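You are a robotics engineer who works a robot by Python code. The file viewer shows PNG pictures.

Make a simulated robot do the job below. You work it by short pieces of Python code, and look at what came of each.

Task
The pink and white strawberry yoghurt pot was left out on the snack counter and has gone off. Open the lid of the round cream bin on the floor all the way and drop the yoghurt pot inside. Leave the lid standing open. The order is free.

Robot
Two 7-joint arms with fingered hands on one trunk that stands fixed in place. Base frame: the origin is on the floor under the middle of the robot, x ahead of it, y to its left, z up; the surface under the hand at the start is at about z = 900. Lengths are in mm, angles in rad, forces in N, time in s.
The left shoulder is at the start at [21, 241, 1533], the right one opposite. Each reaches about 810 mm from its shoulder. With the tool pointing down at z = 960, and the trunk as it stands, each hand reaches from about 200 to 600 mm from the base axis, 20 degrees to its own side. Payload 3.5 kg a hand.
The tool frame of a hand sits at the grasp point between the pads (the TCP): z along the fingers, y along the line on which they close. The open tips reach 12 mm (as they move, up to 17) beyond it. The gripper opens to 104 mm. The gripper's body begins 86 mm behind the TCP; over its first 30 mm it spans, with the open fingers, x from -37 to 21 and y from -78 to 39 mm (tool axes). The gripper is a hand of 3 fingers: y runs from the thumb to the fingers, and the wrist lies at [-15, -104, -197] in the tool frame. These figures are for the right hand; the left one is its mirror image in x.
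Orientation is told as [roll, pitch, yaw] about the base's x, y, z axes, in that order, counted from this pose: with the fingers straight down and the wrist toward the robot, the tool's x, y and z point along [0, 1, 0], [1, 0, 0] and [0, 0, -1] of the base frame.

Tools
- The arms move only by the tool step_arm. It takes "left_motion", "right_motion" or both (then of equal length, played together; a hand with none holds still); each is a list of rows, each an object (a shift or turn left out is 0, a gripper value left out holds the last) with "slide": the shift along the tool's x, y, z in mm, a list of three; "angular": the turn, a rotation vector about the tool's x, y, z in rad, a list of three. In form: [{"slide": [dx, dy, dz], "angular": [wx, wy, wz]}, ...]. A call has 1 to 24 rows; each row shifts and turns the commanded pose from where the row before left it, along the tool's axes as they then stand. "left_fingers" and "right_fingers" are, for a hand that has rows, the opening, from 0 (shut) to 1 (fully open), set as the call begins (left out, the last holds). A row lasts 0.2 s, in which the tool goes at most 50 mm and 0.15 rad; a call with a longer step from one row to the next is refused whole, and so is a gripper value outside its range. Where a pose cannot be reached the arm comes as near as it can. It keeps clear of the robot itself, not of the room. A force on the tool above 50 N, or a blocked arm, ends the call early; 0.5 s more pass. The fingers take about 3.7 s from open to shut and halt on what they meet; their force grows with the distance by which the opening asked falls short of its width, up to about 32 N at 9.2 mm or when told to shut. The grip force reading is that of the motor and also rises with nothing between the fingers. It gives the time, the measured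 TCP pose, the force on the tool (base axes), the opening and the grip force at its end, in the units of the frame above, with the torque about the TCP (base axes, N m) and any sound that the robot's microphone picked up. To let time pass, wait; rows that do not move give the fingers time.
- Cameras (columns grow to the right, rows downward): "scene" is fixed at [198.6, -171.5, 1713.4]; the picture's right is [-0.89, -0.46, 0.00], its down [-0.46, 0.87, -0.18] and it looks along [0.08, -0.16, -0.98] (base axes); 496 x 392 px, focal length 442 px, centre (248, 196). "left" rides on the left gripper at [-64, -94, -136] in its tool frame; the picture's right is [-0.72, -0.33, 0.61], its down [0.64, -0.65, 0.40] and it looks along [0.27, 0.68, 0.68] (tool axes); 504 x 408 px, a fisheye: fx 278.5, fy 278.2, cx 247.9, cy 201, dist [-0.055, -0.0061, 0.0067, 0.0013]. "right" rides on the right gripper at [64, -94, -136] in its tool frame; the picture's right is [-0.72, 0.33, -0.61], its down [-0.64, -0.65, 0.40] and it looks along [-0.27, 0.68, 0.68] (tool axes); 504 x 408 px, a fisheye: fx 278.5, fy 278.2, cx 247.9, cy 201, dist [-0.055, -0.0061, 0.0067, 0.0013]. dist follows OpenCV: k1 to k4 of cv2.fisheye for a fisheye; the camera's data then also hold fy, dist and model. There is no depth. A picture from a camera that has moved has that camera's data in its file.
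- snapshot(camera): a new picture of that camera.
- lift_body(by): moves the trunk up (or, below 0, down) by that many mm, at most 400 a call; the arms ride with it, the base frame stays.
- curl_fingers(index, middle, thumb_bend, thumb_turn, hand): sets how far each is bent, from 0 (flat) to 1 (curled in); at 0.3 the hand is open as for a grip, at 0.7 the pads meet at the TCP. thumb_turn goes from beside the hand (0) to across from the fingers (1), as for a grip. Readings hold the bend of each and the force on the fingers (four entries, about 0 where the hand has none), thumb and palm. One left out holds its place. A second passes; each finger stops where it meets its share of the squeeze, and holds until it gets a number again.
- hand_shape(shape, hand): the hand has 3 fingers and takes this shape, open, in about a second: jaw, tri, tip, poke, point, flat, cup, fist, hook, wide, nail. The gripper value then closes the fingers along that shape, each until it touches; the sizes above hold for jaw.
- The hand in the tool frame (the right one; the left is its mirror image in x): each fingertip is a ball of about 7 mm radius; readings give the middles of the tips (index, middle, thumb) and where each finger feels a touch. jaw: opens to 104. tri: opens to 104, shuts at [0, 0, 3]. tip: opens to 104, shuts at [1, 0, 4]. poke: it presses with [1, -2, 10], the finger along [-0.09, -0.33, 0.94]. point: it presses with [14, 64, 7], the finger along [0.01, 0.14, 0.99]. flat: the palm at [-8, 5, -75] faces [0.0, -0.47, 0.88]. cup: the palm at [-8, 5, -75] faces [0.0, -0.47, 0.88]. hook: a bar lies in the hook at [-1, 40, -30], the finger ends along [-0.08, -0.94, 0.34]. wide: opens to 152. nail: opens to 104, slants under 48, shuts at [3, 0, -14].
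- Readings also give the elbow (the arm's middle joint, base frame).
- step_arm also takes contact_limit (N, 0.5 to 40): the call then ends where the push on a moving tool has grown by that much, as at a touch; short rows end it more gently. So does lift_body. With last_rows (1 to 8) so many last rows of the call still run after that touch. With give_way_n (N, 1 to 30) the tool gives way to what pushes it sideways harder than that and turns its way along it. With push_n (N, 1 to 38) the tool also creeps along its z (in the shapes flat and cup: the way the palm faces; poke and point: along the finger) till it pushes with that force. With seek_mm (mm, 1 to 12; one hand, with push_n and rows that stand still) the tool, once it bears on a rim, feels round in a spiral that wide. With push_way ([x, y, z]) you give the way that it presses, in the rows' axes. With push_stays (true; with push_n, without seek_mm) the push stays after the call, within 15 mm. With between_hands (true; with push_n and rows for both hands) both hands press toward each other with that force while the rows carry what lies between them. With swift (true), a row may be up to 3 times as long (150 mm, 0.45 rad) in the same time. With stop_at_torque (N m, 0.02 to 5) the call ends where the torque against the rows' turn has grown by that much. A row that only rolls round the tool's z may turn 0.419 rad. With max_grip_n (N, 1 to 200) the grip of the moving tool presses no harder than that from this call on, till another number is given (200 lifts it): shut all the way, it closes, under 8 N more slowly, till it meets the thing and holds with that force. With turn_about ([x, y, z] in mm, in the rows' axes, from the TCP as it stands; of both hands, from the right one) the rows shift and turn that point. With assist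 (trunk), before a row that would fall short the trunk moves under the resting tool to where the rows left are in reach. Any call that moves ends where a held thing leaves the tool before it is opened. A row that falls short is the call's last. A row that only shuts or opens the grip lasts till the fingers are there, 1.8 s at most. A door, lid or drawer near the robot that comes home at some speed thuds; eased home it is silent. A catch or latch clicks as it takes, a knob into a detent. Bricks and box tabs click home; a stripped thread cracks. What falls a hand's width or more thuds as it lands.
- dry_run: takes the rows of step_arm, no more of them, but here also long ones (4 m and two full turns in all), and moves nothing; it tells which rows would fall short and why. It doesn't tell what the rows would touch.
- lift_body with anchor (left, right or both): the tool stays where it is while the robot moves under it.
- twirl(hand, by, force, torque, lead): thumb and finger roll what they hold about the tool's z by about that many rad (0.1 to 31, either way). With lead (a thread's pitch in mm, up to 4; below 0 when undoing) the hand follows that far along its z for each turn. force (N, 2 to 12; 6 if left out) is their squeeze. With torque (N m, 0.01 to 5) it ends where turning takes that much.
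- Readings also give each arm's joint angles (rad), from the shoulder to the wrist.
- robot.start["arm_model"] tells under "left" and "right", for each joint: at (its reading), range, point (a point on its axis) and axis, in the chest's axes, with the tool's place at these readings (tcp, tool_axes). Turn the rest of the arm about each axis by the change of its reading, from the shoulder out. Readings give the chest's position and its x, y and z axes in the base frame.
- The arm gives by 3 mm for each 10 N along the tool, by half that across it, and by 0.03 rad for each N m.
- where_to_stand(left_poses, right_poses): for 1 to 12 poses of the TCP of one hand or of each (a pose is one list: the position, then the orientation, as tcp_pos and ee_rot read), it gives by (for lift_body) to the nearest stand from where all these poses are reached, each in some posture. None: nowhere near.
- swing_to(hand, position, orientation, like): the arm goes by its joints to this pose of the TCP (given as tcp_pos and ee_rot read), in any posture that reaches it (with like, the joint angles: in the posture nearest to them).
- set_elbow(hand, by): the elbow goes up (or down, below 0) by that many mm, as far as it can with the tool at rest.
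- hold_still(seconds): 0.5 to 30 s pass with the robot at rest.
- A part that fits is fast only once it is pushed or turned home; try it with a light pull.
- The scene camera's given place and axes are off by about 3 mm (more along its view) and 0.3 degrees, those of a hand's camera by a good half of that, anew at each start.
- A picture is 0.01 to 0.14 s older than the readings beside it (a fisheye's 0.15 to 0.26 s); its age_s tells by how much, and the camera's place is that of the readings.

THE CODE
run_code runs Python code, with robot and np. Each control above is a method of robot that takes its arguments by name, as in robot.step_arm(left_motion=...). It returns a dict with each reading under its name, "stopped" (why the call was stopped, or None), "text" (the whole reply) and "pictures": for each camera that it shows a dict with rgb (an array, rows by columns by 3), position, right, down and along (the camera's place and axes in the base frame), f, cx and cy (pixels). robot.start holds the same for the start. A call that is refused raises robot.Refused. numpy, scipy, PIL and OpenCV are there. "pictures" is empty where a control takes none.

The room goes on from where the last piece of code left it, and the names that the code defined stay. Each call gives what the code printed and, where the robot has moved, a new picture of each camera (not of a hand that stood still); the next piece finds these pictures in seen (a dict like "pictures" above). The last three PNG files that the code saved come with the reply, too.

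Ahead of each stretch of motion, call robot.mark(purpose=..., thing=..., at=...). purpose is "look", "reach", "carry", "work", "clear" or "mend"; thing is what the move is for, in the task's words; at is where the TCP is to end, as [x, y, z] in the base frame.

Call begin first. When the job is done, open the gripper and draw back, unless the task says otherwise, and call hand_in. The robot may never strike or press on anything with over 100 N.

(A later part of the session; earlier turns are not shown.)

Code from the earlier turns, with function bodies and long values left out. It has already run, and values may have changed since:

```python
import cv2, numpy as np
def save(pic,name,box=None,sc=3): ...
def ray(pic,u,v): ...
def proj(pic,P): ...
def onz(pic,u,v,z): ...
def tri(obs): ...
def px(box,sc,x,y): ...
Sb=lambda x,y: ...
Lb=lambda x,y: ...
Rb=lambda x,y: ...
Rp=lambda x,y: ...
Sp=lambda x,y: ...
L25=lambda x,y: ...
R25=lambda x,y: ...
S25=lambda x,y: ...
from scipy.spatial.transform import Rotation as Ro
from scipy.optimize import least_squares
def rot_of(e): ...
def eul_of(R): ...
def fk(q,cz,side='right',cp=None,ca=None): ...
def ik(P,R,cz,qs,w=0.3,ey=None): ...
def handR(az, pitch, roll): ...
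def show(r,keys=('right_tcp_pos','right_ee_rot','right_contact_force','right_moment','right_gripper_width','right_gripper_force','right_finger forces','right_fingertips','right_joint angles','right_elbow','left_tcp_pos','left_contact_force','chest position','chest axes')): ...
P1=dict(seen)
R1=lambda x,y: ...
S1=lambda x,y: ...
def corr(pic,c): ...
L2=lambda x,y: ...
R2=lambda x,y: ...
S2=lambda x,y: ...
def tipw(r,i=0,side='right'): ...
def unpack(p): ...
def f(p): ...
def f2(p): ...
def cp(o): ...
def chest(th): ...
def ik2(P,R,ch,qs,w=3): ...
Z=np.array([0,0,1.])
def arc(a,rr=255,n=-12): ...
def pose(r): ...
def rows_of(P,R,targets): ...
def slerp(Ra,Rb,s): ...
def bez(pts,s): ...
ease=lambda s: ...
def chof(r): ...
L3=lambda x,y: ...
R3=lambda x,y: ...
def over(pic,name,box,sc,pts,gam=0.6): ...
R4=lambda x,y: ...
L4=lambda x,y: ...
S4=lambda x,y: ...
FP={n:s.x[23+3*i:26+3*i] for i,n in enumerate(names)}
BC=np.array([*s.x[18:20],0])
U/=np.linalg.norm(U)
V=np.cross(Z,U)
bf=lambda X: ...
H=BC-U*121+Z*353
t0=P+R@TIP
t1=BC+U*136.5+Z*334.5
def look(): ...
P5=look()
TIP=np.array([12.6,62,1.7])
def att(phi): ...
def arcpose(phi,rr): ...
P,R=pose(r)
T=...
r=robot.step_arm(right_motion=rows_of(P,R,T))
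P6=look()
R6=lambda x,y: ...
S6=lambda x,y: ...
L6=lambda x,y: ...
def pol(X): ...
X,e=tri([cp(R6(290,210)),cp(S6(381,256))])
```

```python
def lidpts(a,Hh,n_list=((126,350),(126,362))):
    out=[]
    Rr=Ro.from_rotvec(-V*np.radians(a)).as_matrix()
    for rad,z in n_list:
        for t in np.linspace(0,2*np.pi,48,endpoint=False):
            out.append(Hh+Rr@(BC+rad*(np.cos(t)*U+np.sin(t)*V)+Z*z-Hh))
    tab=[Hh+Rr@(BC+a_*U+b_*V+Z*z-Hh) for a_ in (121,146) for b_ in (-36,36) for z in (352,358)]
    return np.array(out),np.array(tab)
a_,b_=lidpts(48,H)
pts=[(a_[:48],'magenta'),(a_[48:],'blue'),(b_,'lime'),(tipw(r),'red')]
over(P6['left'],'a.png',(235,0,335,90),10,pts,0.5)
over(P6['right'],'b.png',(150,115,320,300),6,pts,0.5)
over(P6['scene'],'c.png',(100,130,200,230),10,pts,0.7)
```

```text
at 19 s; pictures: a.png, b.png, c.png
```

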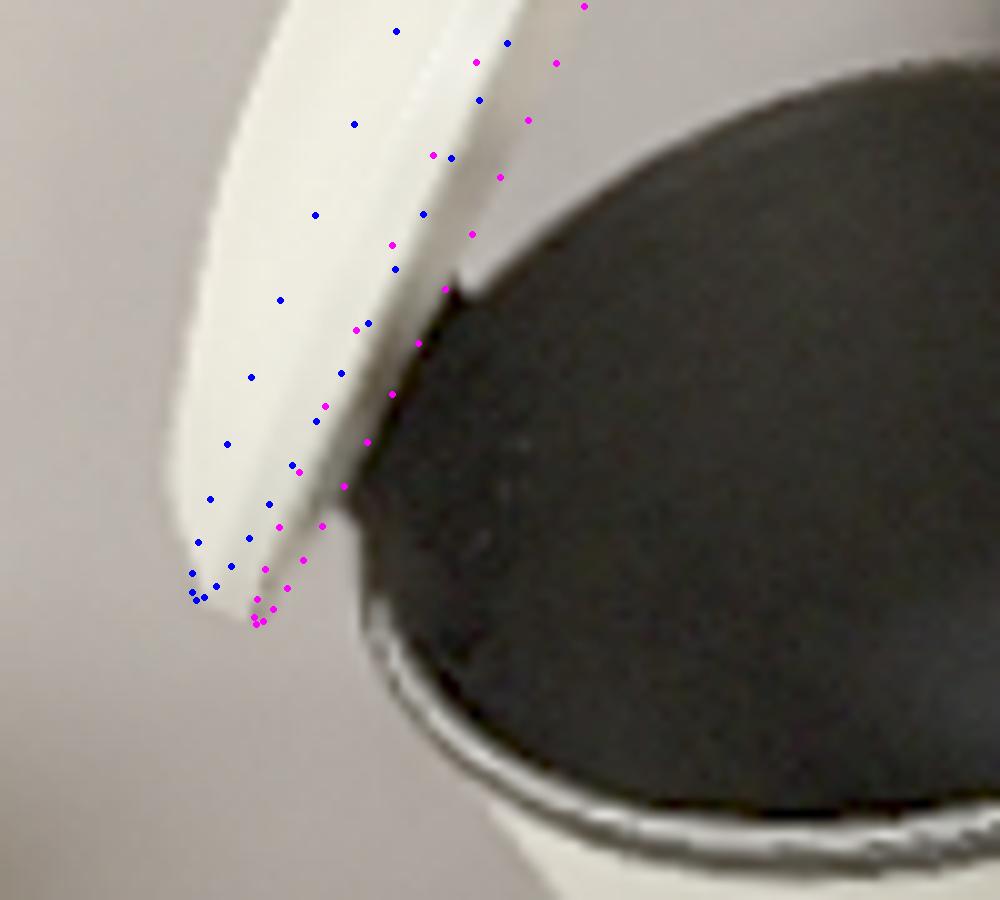

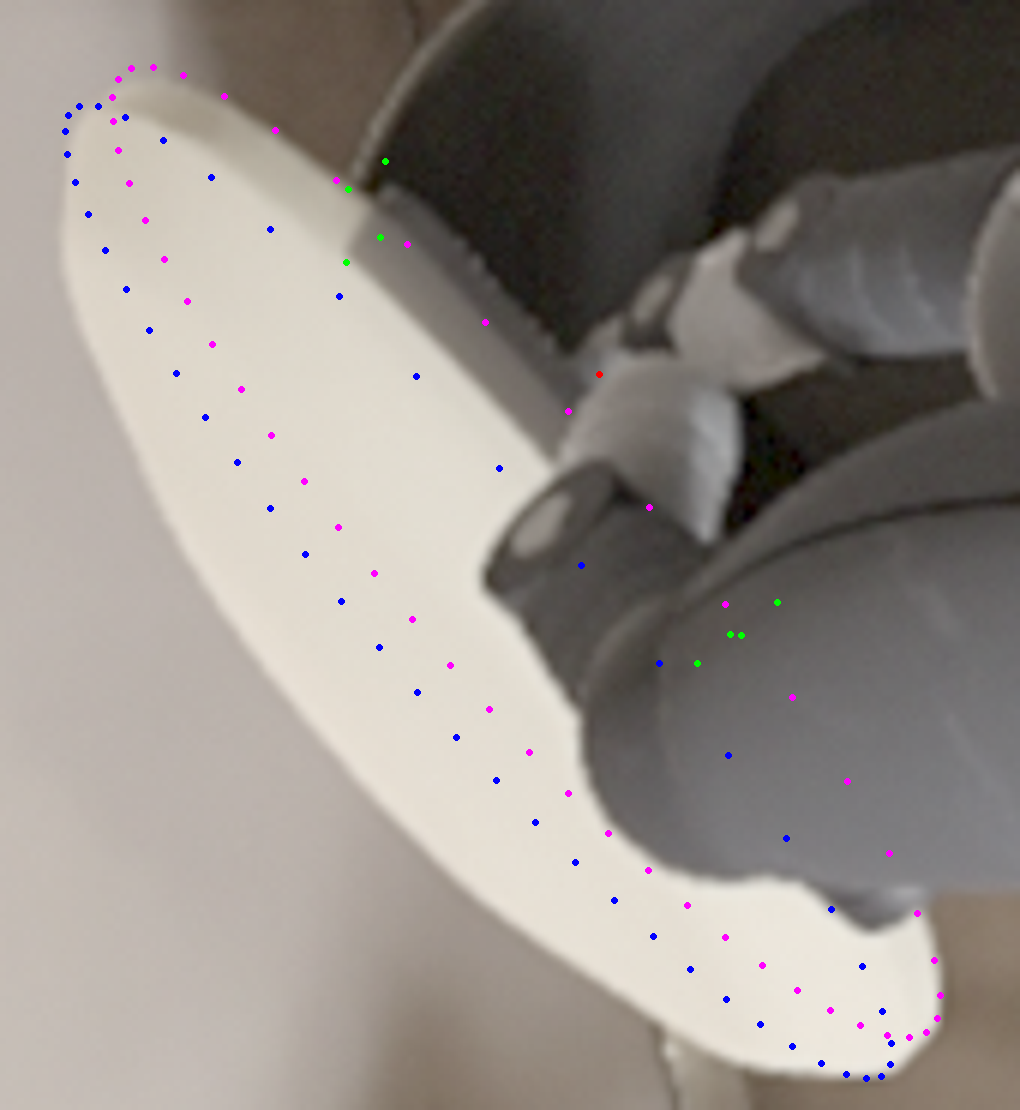

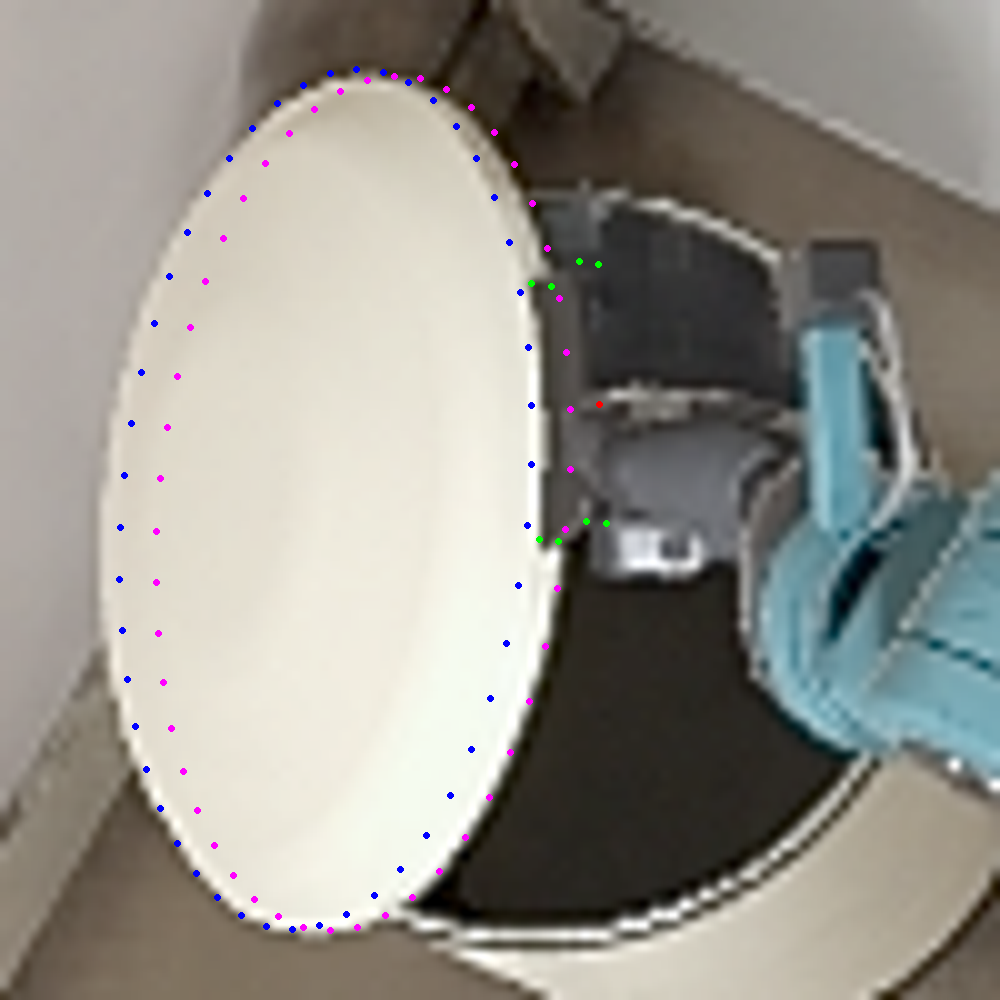

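```python
TIP=np.array([14,61,0.5])
P,R=pose(r)
T=[arcpose(p,rr) for p,rr in [(49,255),(53,253.5),(58,252),(63,251),(68,251),(72.5,251),(76,251),(78.5,251),(80,251)]]
r=robot.step_arm(right_motion=rows_of(P,R,T)); print(r['stopped'],pol(tipw(r)),r['right_finger forces'],r['right_contact_force'])
if r['stopped'] is None and r['right_finger forces'][0]<2:
    P,R=pose(r)
    T=[arcpose(p,251) for p in (83,86,89,92)]
    r=robot.step_arm(right_motion=rows_of(P,R,T),contact_limit=2.5)
print(r['text']); print(pol(tipw(r)))
P7=look()
a_,b_=lidpts(pol(tipw(r))[1]+1.5,H)
pts=[(a_[:48],'magenta'),(b_,'lime'),(tipw(r),'red')]
over(P7['left'],'a.png',(180,0,335,120),6,pts,0.5)
over(P7['right'],'b.png',(150,100,400,330),4,pts,0.5)
over(P7['scene'],'c.png',(70,110,220,240),7,pts,0.7)
```

```text
None (250.6, 79.9, -1.1) [0.1, 0.0, 0.1, 0.1, 0.0, 0.1] [-0.2, 0.8, 0.8]
t: 23.5
left_tcp_pos: [254.4, -27.4, 554.4]
left_ee_rot: [0.003, 0.215, 0.0]
left_contact_force: [0.0, 0.4, 0.5]
left_moment: [0.0, 0.01, 0.0]
left_gripper_width: 103.5
left_gripper_force: 0.1
left_shape: jaw
left_bend: [0.3, 0.3, 0.3, 0.97]
left_finger forces: [0.1, 0.1, 0.1, 0.1, 0.0, 0.1]
left_fingertips: [[-6.6, 57.8, 3.4], [11.3, 59.0, 4.7], [-0.8, -58.4, 1.9]]
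left_joint angles: [0.302, 0.155, -1.339, 1.876, -0.358, -1.628, 1.306]
left_elbow: [132.2, 259.7, 755.9]
right_tcp_pos: [690.1, -180.0, 655.4]
right_ee_rot: [1.362, 1.179, -1.345]
right_contact_force: [-0.8, 0.1, 0.0]
right_moment: [0.02, -0.02, 0.0]
right_gripper_width: 95.9
right_gripper_force: 0.0
right_shape: point
right_bend: [0.29, 1.0, 0.98, 0.87]
right_finger forces: [0.0, 0.0, 0.0, 0.0, 0.0, 0.1]
right_fingertips: [[13.9, 61.6, -0.4], [-10.0, -6.8, -57.7], [18.1, 29.7, -27.3]]
right_joint angles: [0.517, -0.007, -0.094, 1.403, 0.054, -0.742, 2.595]
right_elbow: [217.9, -235.0, 770.4]
right joints allow a turn about the tool's z of: [1.92, -0.698]
trunk travel left (down, up): [-155.0, 599.0]
chest position: [96.5, 0.8, 1061.0]
chest axes: [[0.9624, 0.0, -0.2715], [0.0, 1.0, 0.0], [0.2715, 0.0, 0.9624]]
(250.8, 91.9, 0.9)
at 24 s; pictures: scene, right, a.png, b.png, c.png
```

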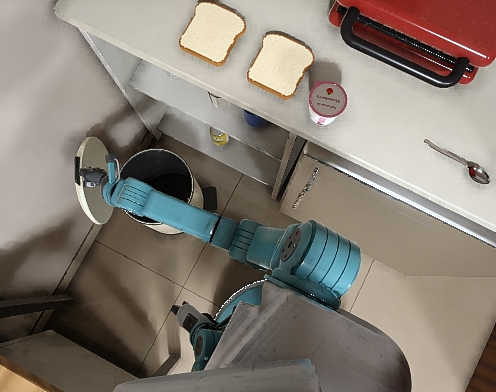

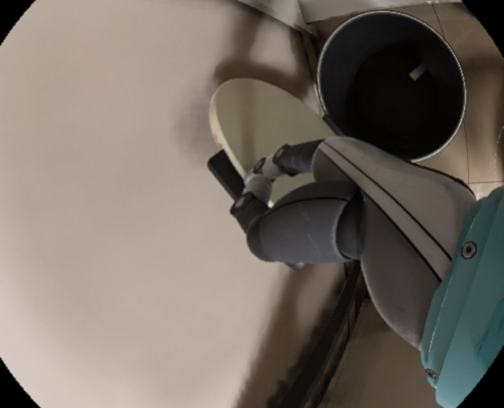

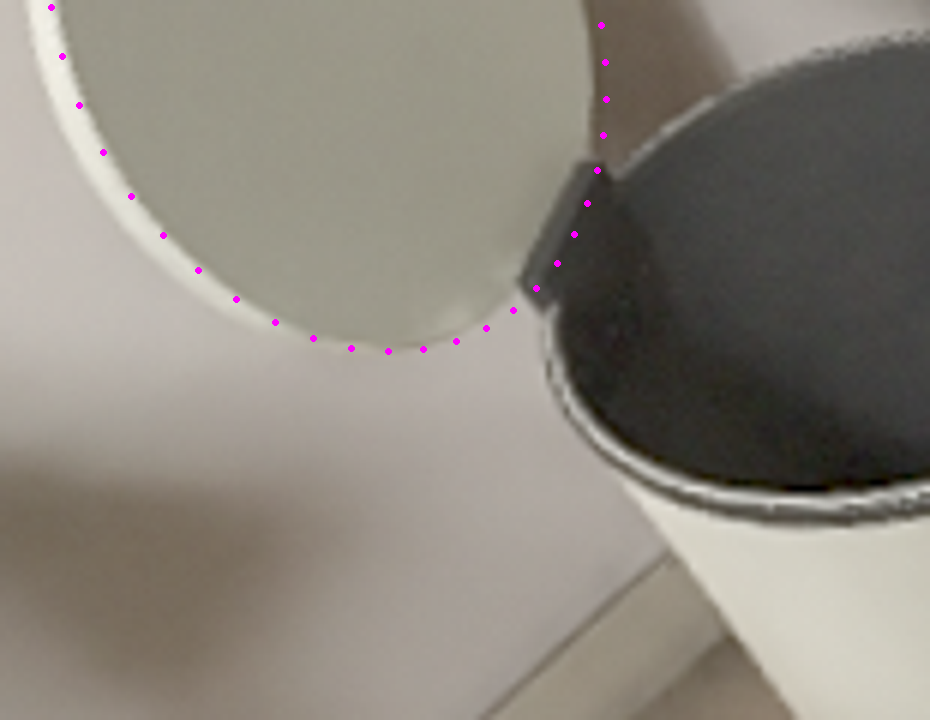

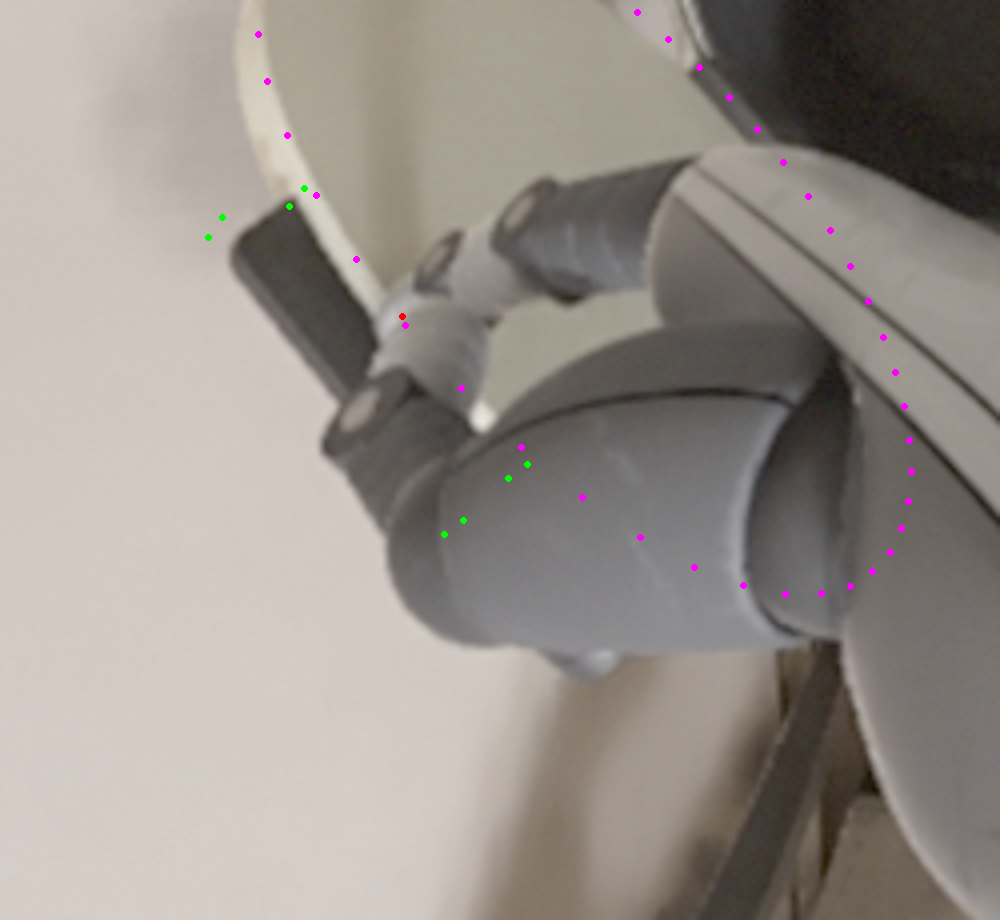

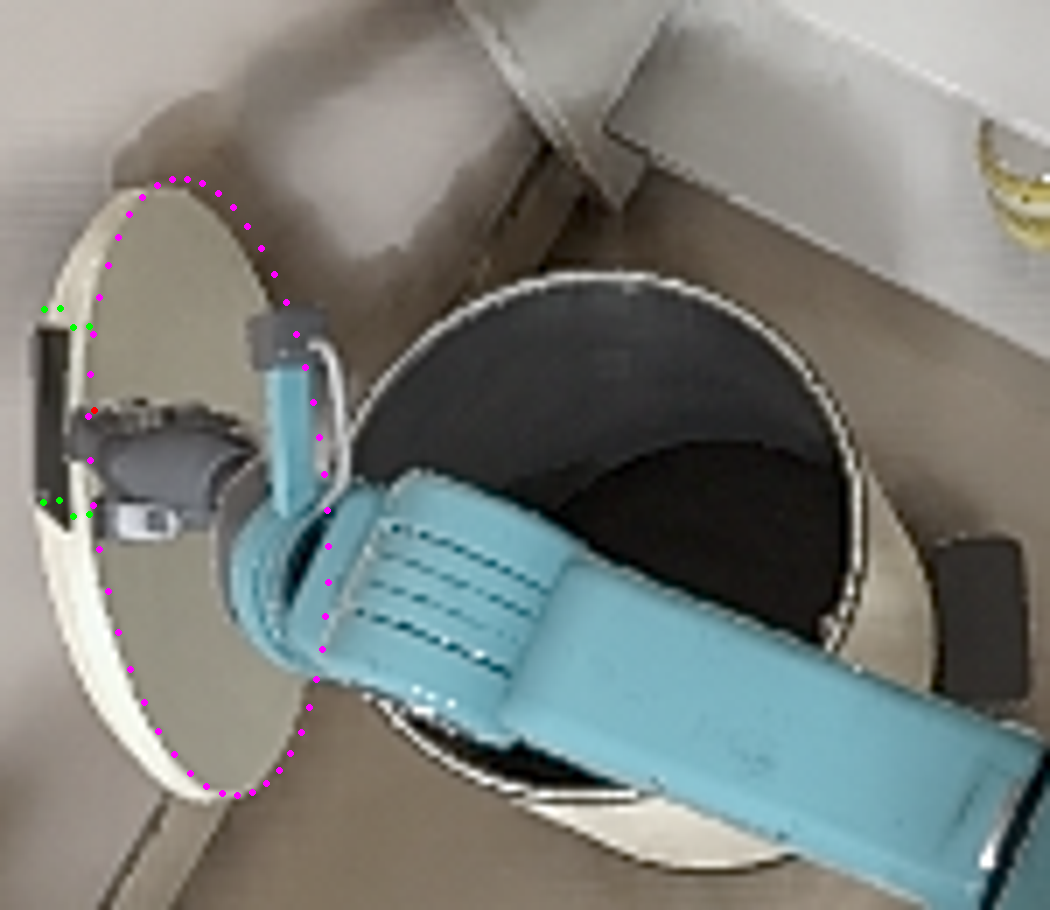

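```python
robot.mark(purpose="work",thing="lid of the round cream bin",at=[float(v) for v in arcpose(104,251)[0]])
P,R=pose(r)
T=[(arc(p,251.5,0)-R@TIP,R) for p in 91.9+0.6*np.arange(1,25)]
r=robot.step_arm(right_motion=rows_of(P,R,T),contact_limit=1.8)
print('\n'.join(l for l in r['text'].split('\n') if not l.startswith('left'))); print(r['stopped'],pol(tipw(r)))
P8=look()
a_,b_=lidpts(pol(tipw(r))[1]+1.5,H)
pts=[(a_[:48],'magenta'),(b_,'lime'),(tipw(r),'red'),(lidpts(0,H,((126,347),))[0],'cyan')]
over(P8['left'],'a.png',(180,0,435,170),4,pts,0.5)
over(P8['right'],'b.png',(150,50,400,280),4,pts,0.5)
over(P8['scene'],'c.png',(50,110,220,245),6,pts,0.7)
```

```text
t: 24.9
right_tcp_pos: [692.7, -178.0, 655.6]
right_ee_rot: [1.355, 1.179, -1.351]
right_contact_force: [-1.2, 0.4, 0.6]
right_moment: [-0.02, 0.01, -0.02]
right_gripper_width: 95.9
right_gripper_force: 0.1
right_shape: point
right_bend: [0.29, 1.0, 0.98, 0.87]
right_finger forces: [0.6, 0.0, 0.0, 0.0, 0.1, 0.1]
right_fingertips: [[13.9, 61.6, -0.4], [-10.0, -6.8, -57.7], [18.1, 29.7, -27.3]]
right_touch: [[10.2, 69.0, 4.7], -, -]
right_joint angles: [0.529, -0.017, -0.093, 1.382, 0.045, -0.738, 2.597]
right_elbow: [221.1, -229.6, 771.4]
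right joints allow a turn about the tool's z of: [1.92, -0.698]
trunk travel left (down, up): [-155.0, 599.0]
chest position: [96.6, 0.8, 1060.9]
chest axes: [[0.9624, 0.0, -0.2716], [0.0, 1.0, 0.0], [0.2716, 0.0, 0.9624]]
stopped in row 4 (right hand): the force on the tool changed by as much as was asked; the commanded pose now lies on the row's line, as far along as the tool got
stopped in row 4 (right hand): the force on the tool changed by as much as was asked; the commanded pose now lies on the row's line, as far along as the tool got (251.1, 92.6, 0.5)
at 25 s; pictures: scene, right, a.png, b.png, c.png
```

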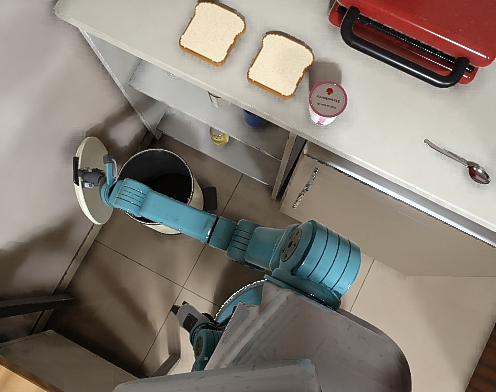

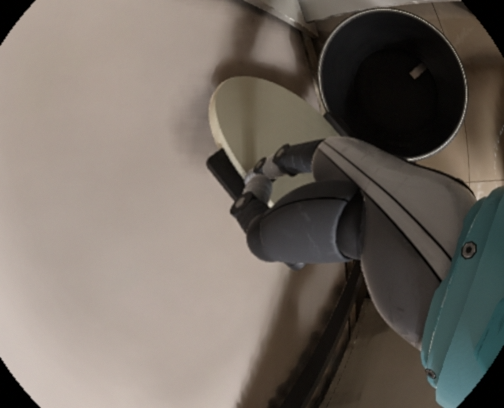

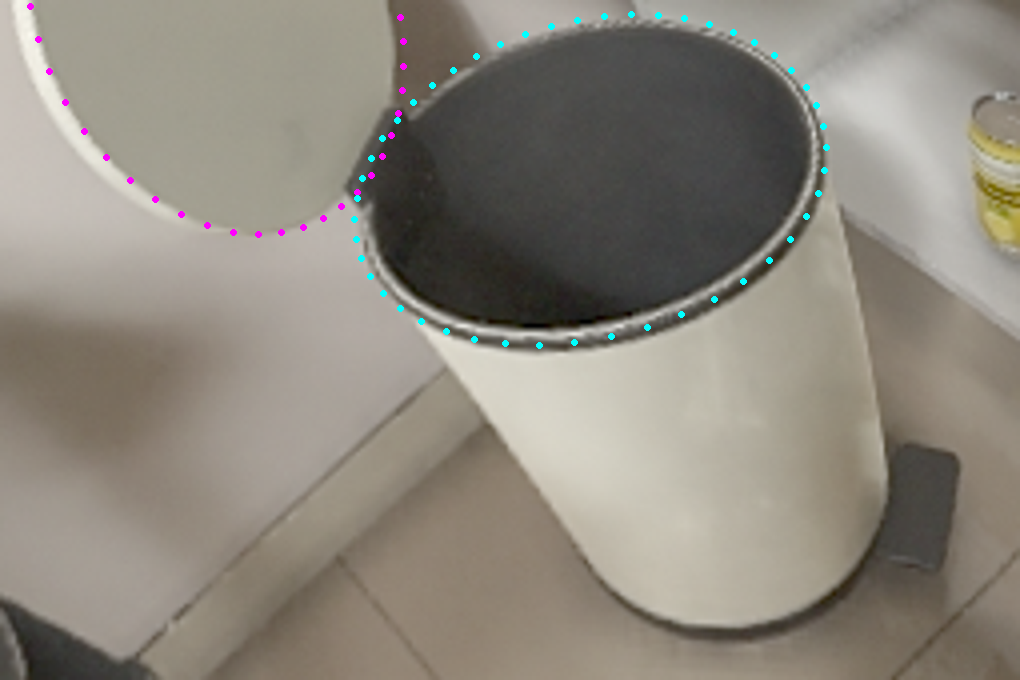

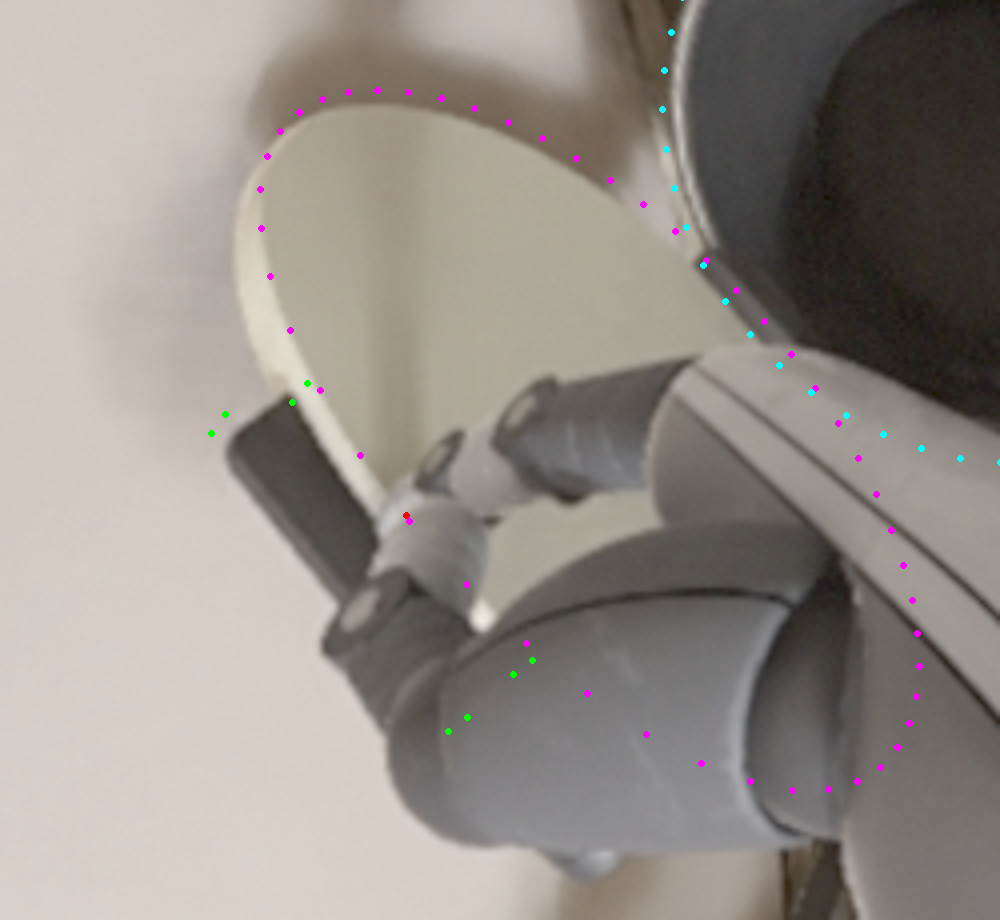

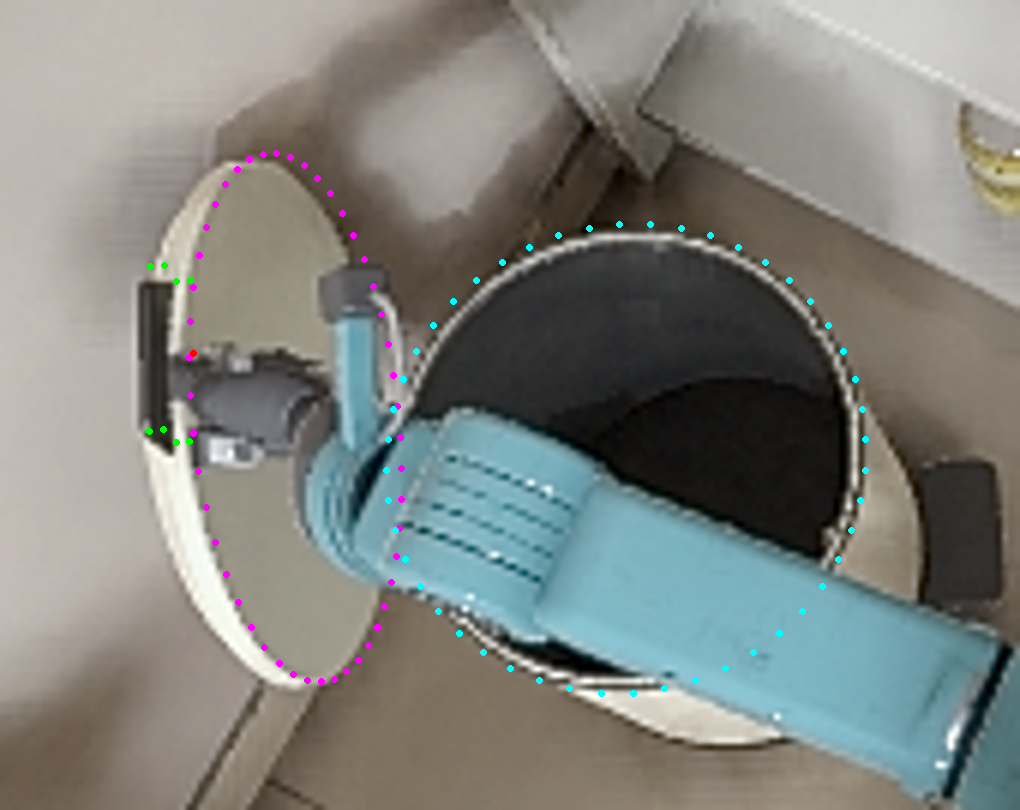

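```python
def gray(p): return cv2.cvtColor(np.asarray(p['rgb']).astype(np.uint8),cv2.COLOR_RGB2GRAY).astype(np.float32)
def shift(a,b,box):
    A=gray(a)[box[1]:box[3],box[0]:box[2]];B=gray(b)[box[1]:box[3],box[0]:box[2]]
    W=np.eye(2,3,dtype=np.float32)
    cc,W=cv2.findTransformECC(A,B,W,cv2.MOTION_TRANSLATION,(3,100,1e-6),None,3)
    return W[:,2].round(2),round(cc,3)
for nm,box in {'lid edge':(180,0,225,60),'hinge':(262,20,290,58),'rim front':(350,5,400,75),'base':(330,130,425,170),'cans':(418,5,480,70)}.items():
    print(nm,shift(P7['left'],P8['left'],box),shift(P6['left'],P8['left'],box) if nm not in('lid edge','hinge') else '')
for nm,box in {'lid':(70,190,105,230),'lid top':(72,130,108,152),'rim':(140,142,200,180)}.items():
    print(nm,shift(P7['scene'],P8['scene'],box))
a0=lidpts(93,H)[0][:48];a1=lidpts(94,H)[0][:48]
print('px/deg left',(proj(P7['left'],a1)-proj(P7['left'],a0))[[34,36,38]],proj(P7['left'],a0)[[34,36,38]],'scene',(proj(P7['scene'],a1)-proj(P7['scene'],a0))[[40,8]])
print('lid max x',lidpts(95,H,((126,362),(100,378)))[0][:,0].max())
```

```text
lid edge (array([-1.63, -0.31], dtype=float32), 0.988) 
hinge (array([-0.04,  0.23], dtype=float32), 0.993) 
rim front (array([0.05, 0.09], dtype=float32), 0.999) (array([ 0.03, -0.1 ], dtype=float32), 0.95)
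base (array([0.08, 0.04], dtype=float32), 0.999) (array([ 0.02, -0.04], dtype=float32), 0.999)
cans (array([-0.01,  0.05], dtype=float32), 0.998) (array([-0.  , -0.08], dtype=float32), 0.991)
lid (array([-1.03,  0.  ], dtype=float32), 0.988)
lid top (array([-0.74, -0.14], dtype=float32), 0.989)
rim (array([-0.01, -0.01], dtype=float32), 1.0)
px/deg left [[-0.592  0.079]
 [-0.793  0.159]
 [-0.981  0.278]] [[225.872  53.34 ]
 [213.227  44.703]
 [201.976  32.255]] scene [[-1.18   0.086]
 [-1.142  0.09 ]]
lid max x 776.0076962746368
at 25 s; pictures: none, as the robot has not moved
```

```python
P,R=pose(r)
T=[(arc(p,251.2,0)-R@np.array(r['right_fingertips'][0]),R) for p in 92.6+0.6*np.arange(1,25)]
r=robot.step_arm(right_motion=rows_of(P,R,T),contact_limit=2.8)
print('\n'.join(l for l in r['text'].split('\n') if not l.startswith('left'))); print(pol(tipw(r)))
P9=look()
for nm,box in {'lid edge':(175,0,225,60),'hinge':(262,20,290,58),'rim front':(350,5,400,75),'base':(330,130,425,170)}.items():
    try: print(nm,shift(P8['left'],P9['left'],box))
    except Exception as ex: print(nm,'no match')
a_,b_=lidpts(pol(tipw(r))[1]+2,H)
pts=[(a_[:48],'magenta'),(b_,'lime'),(tipw(r),'red'),(lidpts(0,H,((126,347),))[0],'cyan')]
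over(P9['left'],'a.png',(160,0,435,170),4,pts,0.5)
over(P9['scene'],'c.png',(50,110,220,245),6,pts,0.7)
```

```text
t: 25.8
right_tcp_pos: [692.9, -177.9, 655.7]
right_ee_rot: [1.353, 1.177, -1.354]
right_contact_force: [-0.2, -0.7, 0.2]
right_moment: [-0.03, 0.05, -0.06]
right_gripper_width: 0.2
right_gripper_force: 0.0
right_shape: point
right_bend: [0.29, 1.0, 0.98, 0.87]
right_finger forces: [1.0, 0.0, 0.0, 0.0, 0.0, 0.1]
right_fingertips: [[13.1, 62.3, 0.0], [-10.0, -6.8, -57.7], [18.1, 29.7, -27.3]]
right_touch: [[10.4, 69.3, 5.3], -, -]
right_joint angles: [0.531, -0.021, -0.091, 1.382, 0.042, -0.74, 2.595]
right_elbow: [221.1, -229.6, 771.4]
right joints allow a turn about the tool's z of: [1.92, -0.524]
trunk travel left (down, up): [-155.0, 599.0]
chest position: [96.5, 0.8, 1060.9]
chest axes: [[0.9624, 0.0, -0.2716], [0.0, 1.0, 0.0], [0.2716, 0.0, 0.9624]]
stopped in row 2 (right hand): the force on the tool changed by as much as was asked; the commanded pose now lies on the row's line, as far along as the tool got
(250.4, 92.7, 0.2)
lid edge (array([-0.41,  0.29], dtype=float32), 0.94)
hinge (array([-0.07,  0.02], dtype=float32), 0.997)
rim front (array([-0.24,  0.23], dtype=float32), 0.996)
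base (array([-0.27,  0.31], dtype=float32), 0.993)
at 26 s; pictures: scene, right, a.png, c.png
```

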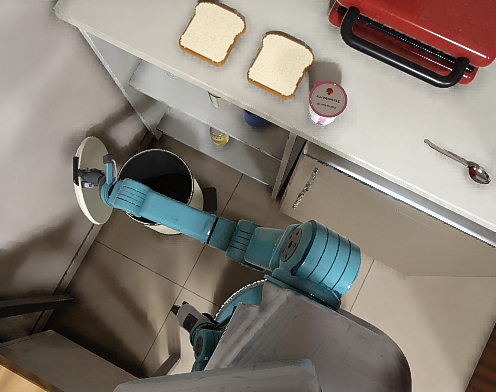

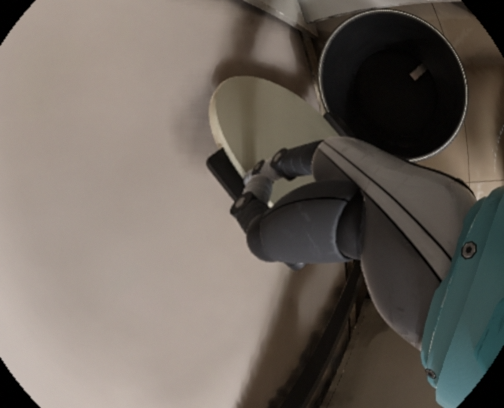

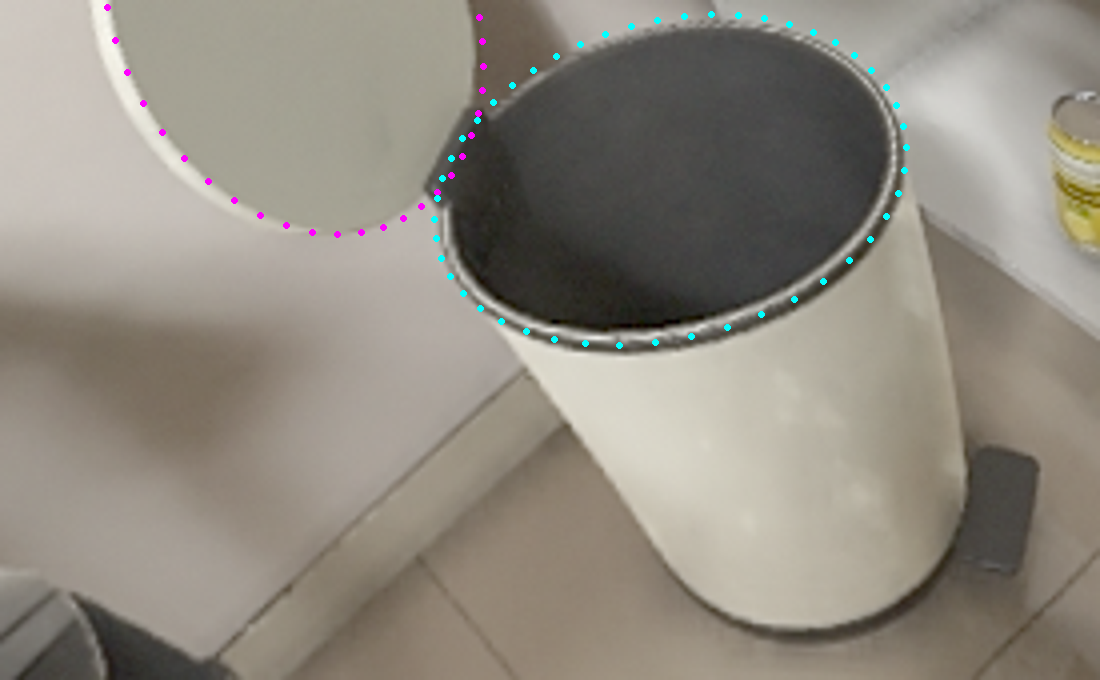

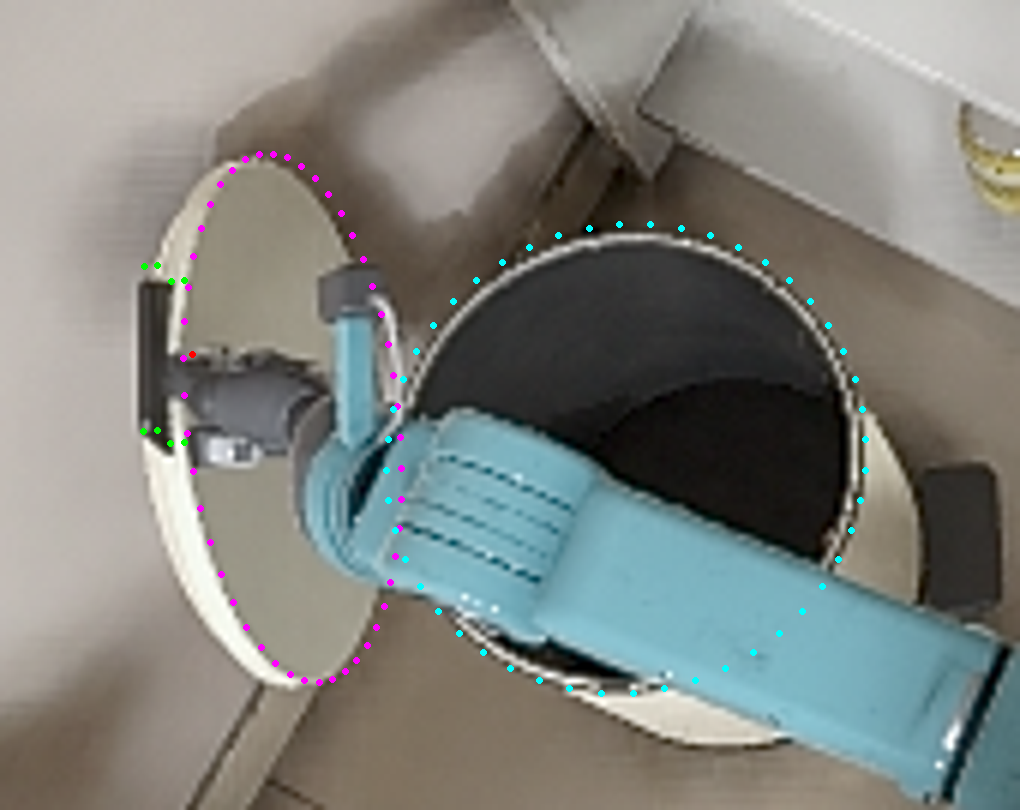

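```python
s2=least_squares(f2,[215,-515,970,35]);print('pot rim',s2.x,s2.fun.round(1))
base=[R1(215,165),R1(290,235),R1(400,275),R1(460,255),S1(652,290),S1(680,320),S1(712,329),S1(755,313)]
print(np.array([onz(*cp(o),900)[:2]-s2.x[:2] for o in base]).round(1),[round(float(np.hypot(*(onz(*cp(o),900)[:2]-s2.x[:2]))),1) for o in base])
print('bread',onz(*cp(S1(575,165)),912),onz(*cp(S1(625,60)),912),'press handle',onz(*cp((P1['scene'],347,38)),980),onz(*cp((P1['scene'],445,86)),980))
def chz(z):
    th=max(0.0035,(1308-z)*0.00111);c,s_=np.cos(th),np.sin(th)
    return np.array([355*s_,0,z]),np.array([[c,0,s_],[0,1,0],[-s_,0,c]])
G=np.array([s2.x[0],s2.x[1],950.])
for z in (1330,1380,1410):
  for yaw in (0,-20,-45):
    for q_ in ([-0.8,0.3,0,1.9,0,-0.5,0.2],[-0.8,0.9,-0.3,2.0,0,-0.5,0.8]):
      R=handR(yaw,90,0);ch=chz(z)
      q,e=ik2(G,R,ch,np.array(q_)); pts=fk(q,0,cp=ch[0],ca=ch[1])[2]
      q2,e2=ik2(G+[0,0,60],R,ch,q)
      print(z,yaw,round(e,1),q.round(2),'elb',pts[3].round(),'| above',round(e2,1),q2.round(2))
```

```text
pot rim [ 215.172 -512.038  968.025   34.484] [-0.4 -0.3 -0.4 -0.8 -0.8  1.   0.1  0.5  0.2  0.  -0.1 -0.4 -0.   0.8
 -0.1  0.4  0.3  0. ]
[[ 26.1   2.8]
 [ 17.3  17.5]
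 [ -0.6  25.7]
 [-13.9  21.9]
 [ 15.5  19.7]
 [  0.6  25.6]
 [-12.   23.1]
 [-23.8   9.6]] [26.3, 24.6, 25.7, 25.9, 25.1, 25.6, 26.0, 25.7]
bread [ 278.691 -519.147  912.   ] [ 280.823 -566.813  912.   ] press handle [ 234.568 -626.655  980.   ] [  41.865 -623.692  980.   ]
1330 0 0.1 [-0.99  0.68  0.8   2.05  1.17 -0.83 -0.28] elb [-153. -447. 1194.] | above 0.0 [-1.06  0.7   0.99  2.16  1.25 -0.97 -0.21]
1330 0 0.2 [-1.13  0.78  0.79  2.05  1.2  -0.69 -0.19] elb [-151. -468. 1228.] | above 0.0 [-1.13  0.74  1.    2.16  1.27 -0.9  -0.19]
1330 -20 0.1 [-0.98  0.63  0.74  2.17  0.76 -0.88  0.3 ] elb [-160. -434. 1183.] | above 0.0 [-1.04  0.66  0.94  2.29  0.89 -1.02  0.32]
1330 -20 0.1 [-1.13  0.76  0.74  2.17  0.71 -0.75  0.49] elb [-156. -463. 1224.] | above 0.0 [-1.13  0.71  0.95  2.29  0.88 -0.94  0.39]
1330 -45 0.1 [-0.7   0.41  0.68  2.27  0.36 -1.24  0.61] elb [-137. -376. 1110.] | above 0.0 [-0.71  0.49  0.82  2.4   0.49 -1.43  0.64]
1330 -45 0.1 [-0.99  0.73  0.61  2.27  0.35 -1.09  1.05] elb [-145. -454. 1194.] | above 0.0 [-1.05  0.75  0.83  2.4   0.52 -1.23  1.01]
1380 0 0.2 [-1.    0.76  0.62  1.92  1.15 -0.62 -0.27] elb [-141. -460. 1249.] | above 0.0 [-1.1   0.75  0.83  2.07  1.2  -0.76 -0.21]
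1380 0 0.3 [-1.13  0.89  0.59  1.92  1.14 -0.47 -0.14] elb [-130. -485. 1283.] | above 0.0 [-1.13  0.77  0.83  2.07  1.21 -0.73 -0.2 ]
1380 -20 0.1 [-0.94  0.65  0.59  2.04  0.66 -0.73  0.33] elb [-151. -436. 1225.] | above 0.0 [-1.04  0.67  0.77  2.19  0.77 -0.86  0.35]
1380 -20 0.1 [-1.13  0.87  0.54  2.04  0.51 -0.57  0.72] elb [-134. -481. 1281.] | above 0.1 [-1.13  0.75  0.77  2.19  0.74 -0.78  0.47]
1380 -45 0.0 [-0.68  0.35  0.59  2.13  0.27 -1.09  0.6 ] elb [-135. -360. 1150.] | above 0.0 [-0.71  0.42  0.7   2.29  0.38 -1.27  0.62]
1380 -45 0.0 [-0.93  0.74  0.45  2.13  0.22 -0.98  1.12] elb [-136. -452. 1231.] | above 0.0 [-1.03  0.76  0.65  2.29  0.37 -1.1   1.08]
1410 0 0.3 [-1.13  1.    0.44  1.83  1.07 -0.3  -0.01] elb [-106. -501. 1322.] | above 0.0 [-1.13  0.82  0.72  2.    1.18 -0.61 -0.19]
1410 0 0.4 [-1.13  1.    0.44  1.83  1.06 -0.3  -0.  ] elb [-106. -501. 1322.] | above 0.0 [-1.13  0.82  0.72  2.    1.18 -0.61 -0.19]
1410 -20 0.1 [-0.9   0.66  0.49  1.95  0.61 -0.65  0.35] elb [-144. -436. 1247.] | above 0.0 [-1.01  0.68  0.67  2.12  0.7  -0.78  0.38]
1410 -20 0.1 [-1.1   0.96  0.39  1.95  0.33 -0.48  0.94] elb [-114. -493. 1312.] | above 0.1 [-1.13  0.8   0.66  2.12  0.64 -0.68  0.56]
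1410 -45 0.0 [-0.65  0.33  0.55  2.04  0.23 -1.    0.59] elb [-131. -352. 1173.] | above 0.0 [-0.7   0.38  0.65  2.22  0.32 -1.18  0.61]
1410 -45 0.0 [-0.88  0.73  0.35  2.04  0.15 -0.91  1.16] elb [-130. -449. 1250.] | above 0.0 [-1.    0.76  0.54  2.22  0.29 -1.03  1.13]
at 26 s; pictures: none, as the robot has not moved
```

```python
ch=chof(r);qa=np.array(r['right_joint angles']);P,R=pose(r)
Pm=np.array([390,-315,695.]);Rm=handR(-15,90,0)
qb,e=ik2(Pm,Rm,ch,np.array([-0.1,0.2,0.1,2.2,0,-1.3,0.3]));print(qb,e)
def trap(n,a=0.25):
    t=(np.arange(n)+.5)/n; v=np.minimum(1,np.minimum(t,1-t)/a); return np.cumsum(v)/v.sum()
Pa,Ra,_=fk(qa,0,cp=ch[0],ca=ch[1])
T=[]
for i,u in enumerate(trap(22,0.15)):
    Pn,Rn,pts=fk(qa+(qb-qa)*u,0,cp=ch[0],ca=ch[1])
    Rn=slerp(R@Ra.T,np.eye(3),u)@Rn
    Pn=bez([P,P+U*170+Z*5,Pm],u)
    T.append((Pn,Rn)); tp=Pn+Rn@TIP; th_=Pn+Rn@[14,9,-27]
    print(i,Pn.round(),'tip',bf(tp),'wr',(Pn+Rn@[-15,-104,-197]).round(),'cam',(Pn+Rn@[64,-94,-136]).round(),'elb',pts[3].round())
rows=rows_of(P,R,T);print(max(np.linalg.norm(x['angular']) for x in rows),max(np.linalg.norm(x['slide']) for x in rows))
print(robot.dry_run(right_motion=rows)['text'])
```

```text
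[-0.112  0.236  0.184  2.48   0.125 -1.489  0.3  ] 0.019821645684598977
0 [ 691. -179.  656.] tip [-130.6    1.3  605.2] wr [ 497. -208.  763.] cam [ 586. -252.  779.] elb [ 218. -232.  771.]
1 [ 683. -184.  656.] tip [-122.1    3.4  607. ] wr [ 491. -213.  765.] cam [ 581. -253.  783.] elb [ 214. -234.  769.]
2 [ 672. -191.  657.] tip [-108.3    6.5  610.4] wr [ 481. -220.  769.] cam [ 573. -255.  789.] elb [ 206. -237.  766.]
3 [ 656. -200.  657.] tip [-90.5  10.2 615.2] wr [ 468. -231.  774.] cam [ 562. -257.  796.] elb [ 196. -242.  763.]
4 [ 640. -208.  658.] tip [-73.3  13.3 620.4] wr [ 455. -240.  780.] cam [ 551. -258.  803.] elb [ 186. -246.  761.]
5 [ 625. -217.  660.] tip [-56.8  15.7 626. ] wr [ 443. -249.  786.] cam [ 540. -258.  810.] elb [ 176. -251.  759.]
6 [ 609. -225.  661.] tip [-40.9  17.4 631.8] wr [ 431. -258.  792.] cam [ 529. -258.  816.] elb [ 166. -255.  757.]
7 [ 593. -233.  662.] tip [-25.6  18.3 637.9] wr [ 419. -266.  799.] cam [ 517. -256.  821.] elb [ 156. -260.  756.]
8 [ 577. -241.  664.] tip [-10.9  18.4 644. ] wr [ 408. -274.  807.] cam [ 505. -254.  826.] elb [ 145. -264.  755.]
9 [ 561. -249.  666.] tip [  3.3  17.7 650. ] wr [ 397. -280.  814.] cam [ 492. -252.  829.] elb [ 135. -269.  755.]
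10 [ 545. -256.  668.] tip [ 16.9  16.2 656. ] wr [ 386. -286.  822.] cam [ 478. -249.  832.] elb [ 125. -273.  755.]
11 [ 528. -264.  670.] tip [ 30.1  13.7 661.8] wr [ 375. -291.  830.] cam [ 464. -246.  835.] elb [ 115. -278.  755.]
12 [ 512. -271.  673.] tip [ 43.   10.3 667.4] wr [ 364. -296.  838.] cam [ 450. -243.  836.] elb [ 104. -282.  756.]
13 [ 496. -277.  675.] tip [ 55.5   6.1 672.6] wr [ 354. -299.  846.] cam [ 434. -240.  837.] elb [  94. -287.  757.]
14 [ 479. -284.  678.] tip [ 67.9   0.9 677.4] wr [ 343. -302.  854.] cam [ 418. -237.  837.] elb [  84. -291.  759.]
15 [ 463. -290.  681.] tip [ 80.2  -5.1 681.7] wr [ 333. -304.  862.] cam [ 400. -234.  837.] elb [  74. -296.  761.]
16 [ 446. -296.  684.] tip [ 92.6 -12.  685.5] wr [ 323. -305.  869.] cam [ 382. -232.  836.] elb [  64. -300.  763.]
17 [ 430. -302.  687.] tip [105.1 -19.6 688.9] wr [ 312. -305.  876.] cam [ 363. -230.  835.] elb [  54. -305.  766.]
18 [ 413. -308.  690.] tip [117.9 -28.  691.6] wr [ 301. -304.  883.] cam [ 344. -229.  833.] elb [  45. -309.  769.]
19 [ 400. -312.  693.] tip [127.8 -34.9 693.3] wr [ 293. -304.  888.] cam [ 328. -229.  832.] elb [  37. -313.  772.]
20 [ 393. -314.  694.] tip [133.9 -39.1 694.2] wr [ 287. -303.  891.] cam [ 319. -229.  831.] elb [  33. -315.  774.]
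21 [ 390. -315.  695.] tip [136.  -40.6 694.5] wr [ 286. -303.  892.] cam [ 316. -229.  831.] elb [  32. -315.  774.]
0.13716401030359623 18.074010933133433
every row is in reach
right fingertips at the last pose, as now bent (base frame): [[453.0, -318.0, 693.0], [380.0, -322.0, 749.0], [424.0, -305.0, 720.0]]
at 26 s; pictures: scene
```

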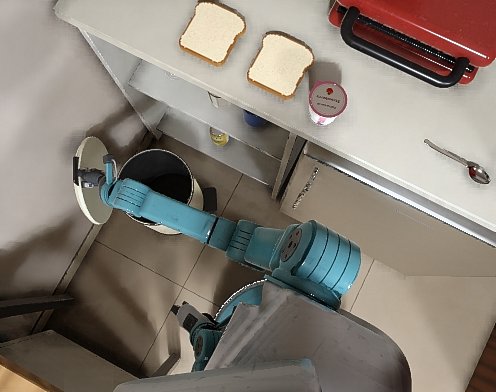

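```python
Pm=np.array([440,-312,690.]);Rm=handR(-15,86,0)
qb,e=ik2(Pm,Rm,ch,np.array([0,0.15,0.1,2.2,0,-1.3,0.3]));print(qb,e)
T=[]
for i,u in enumerate(trap(21,0.15)):
    Pn,Rn,pts=fk(qa+(qb-qa)*u,0,cp=ch[0],ca=ch[1])
    Rn=slerp(R@Ra.T,np.eye(3),u)@Rn
    T.append((bez([P,P+U*160+Z*5,Pm],u),Rn))
robot.mark(purpose="clear",thing="lid of the round cream bin",at=[float(v) for v in Pm])
r=robot.step_arm(right_motion=rows_of(P,R,T)); show(r); print(r['text'].split('\n')[-1])
```

```text
[ 0.017  0.195  0.132  2.351  0.051 -1.413  0.273] 0.010885219951634802
stopped: stopped in row 9 (right hand): the arm was blocked (forearm on something outside); the commanded pose is now the measured one
right_tcp_pos [608.3, -221.4, 659.7]
right_ee_rot [1.048, 0.619, -1.185]
right_contact_force [0.1, 0.3, -0.5]
right_moment [0.02, 0.02, 0.0]
right_gripper_width 0.2
right_gripper_force 0.1
right_finger forces [0.0, 0.1, 0.0, 0.0, 0.0, 0.1]
right_fingertips [[13.1, 62.3, 0.0], [-10.0, -6.8, -57.7], [18.1, 29.7, -27.3]]
right_joint angles [0.344, 0.363, -0.288, 1.772, 0.086, -0.937, 2.262]
right_elbow [162.0, -337.9, 774.3]
left_tcp_pos [254.3, -26.9, 554.4]
left_contact_force [-0.5, -0.6, 1.7]
chest position [97.3, 0.2, 1060.5]
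chest axes [[0.9625, -0.0003, -0.2711], [0.0, 1.0, -0.0011], [0.2711, 0.0011, 0.9625]]
stopped in row 9 (right hand): the arm was blocked (forearm on something outside); the commanded pose is now the measured one
at 28 s; pictures: scene, right
```

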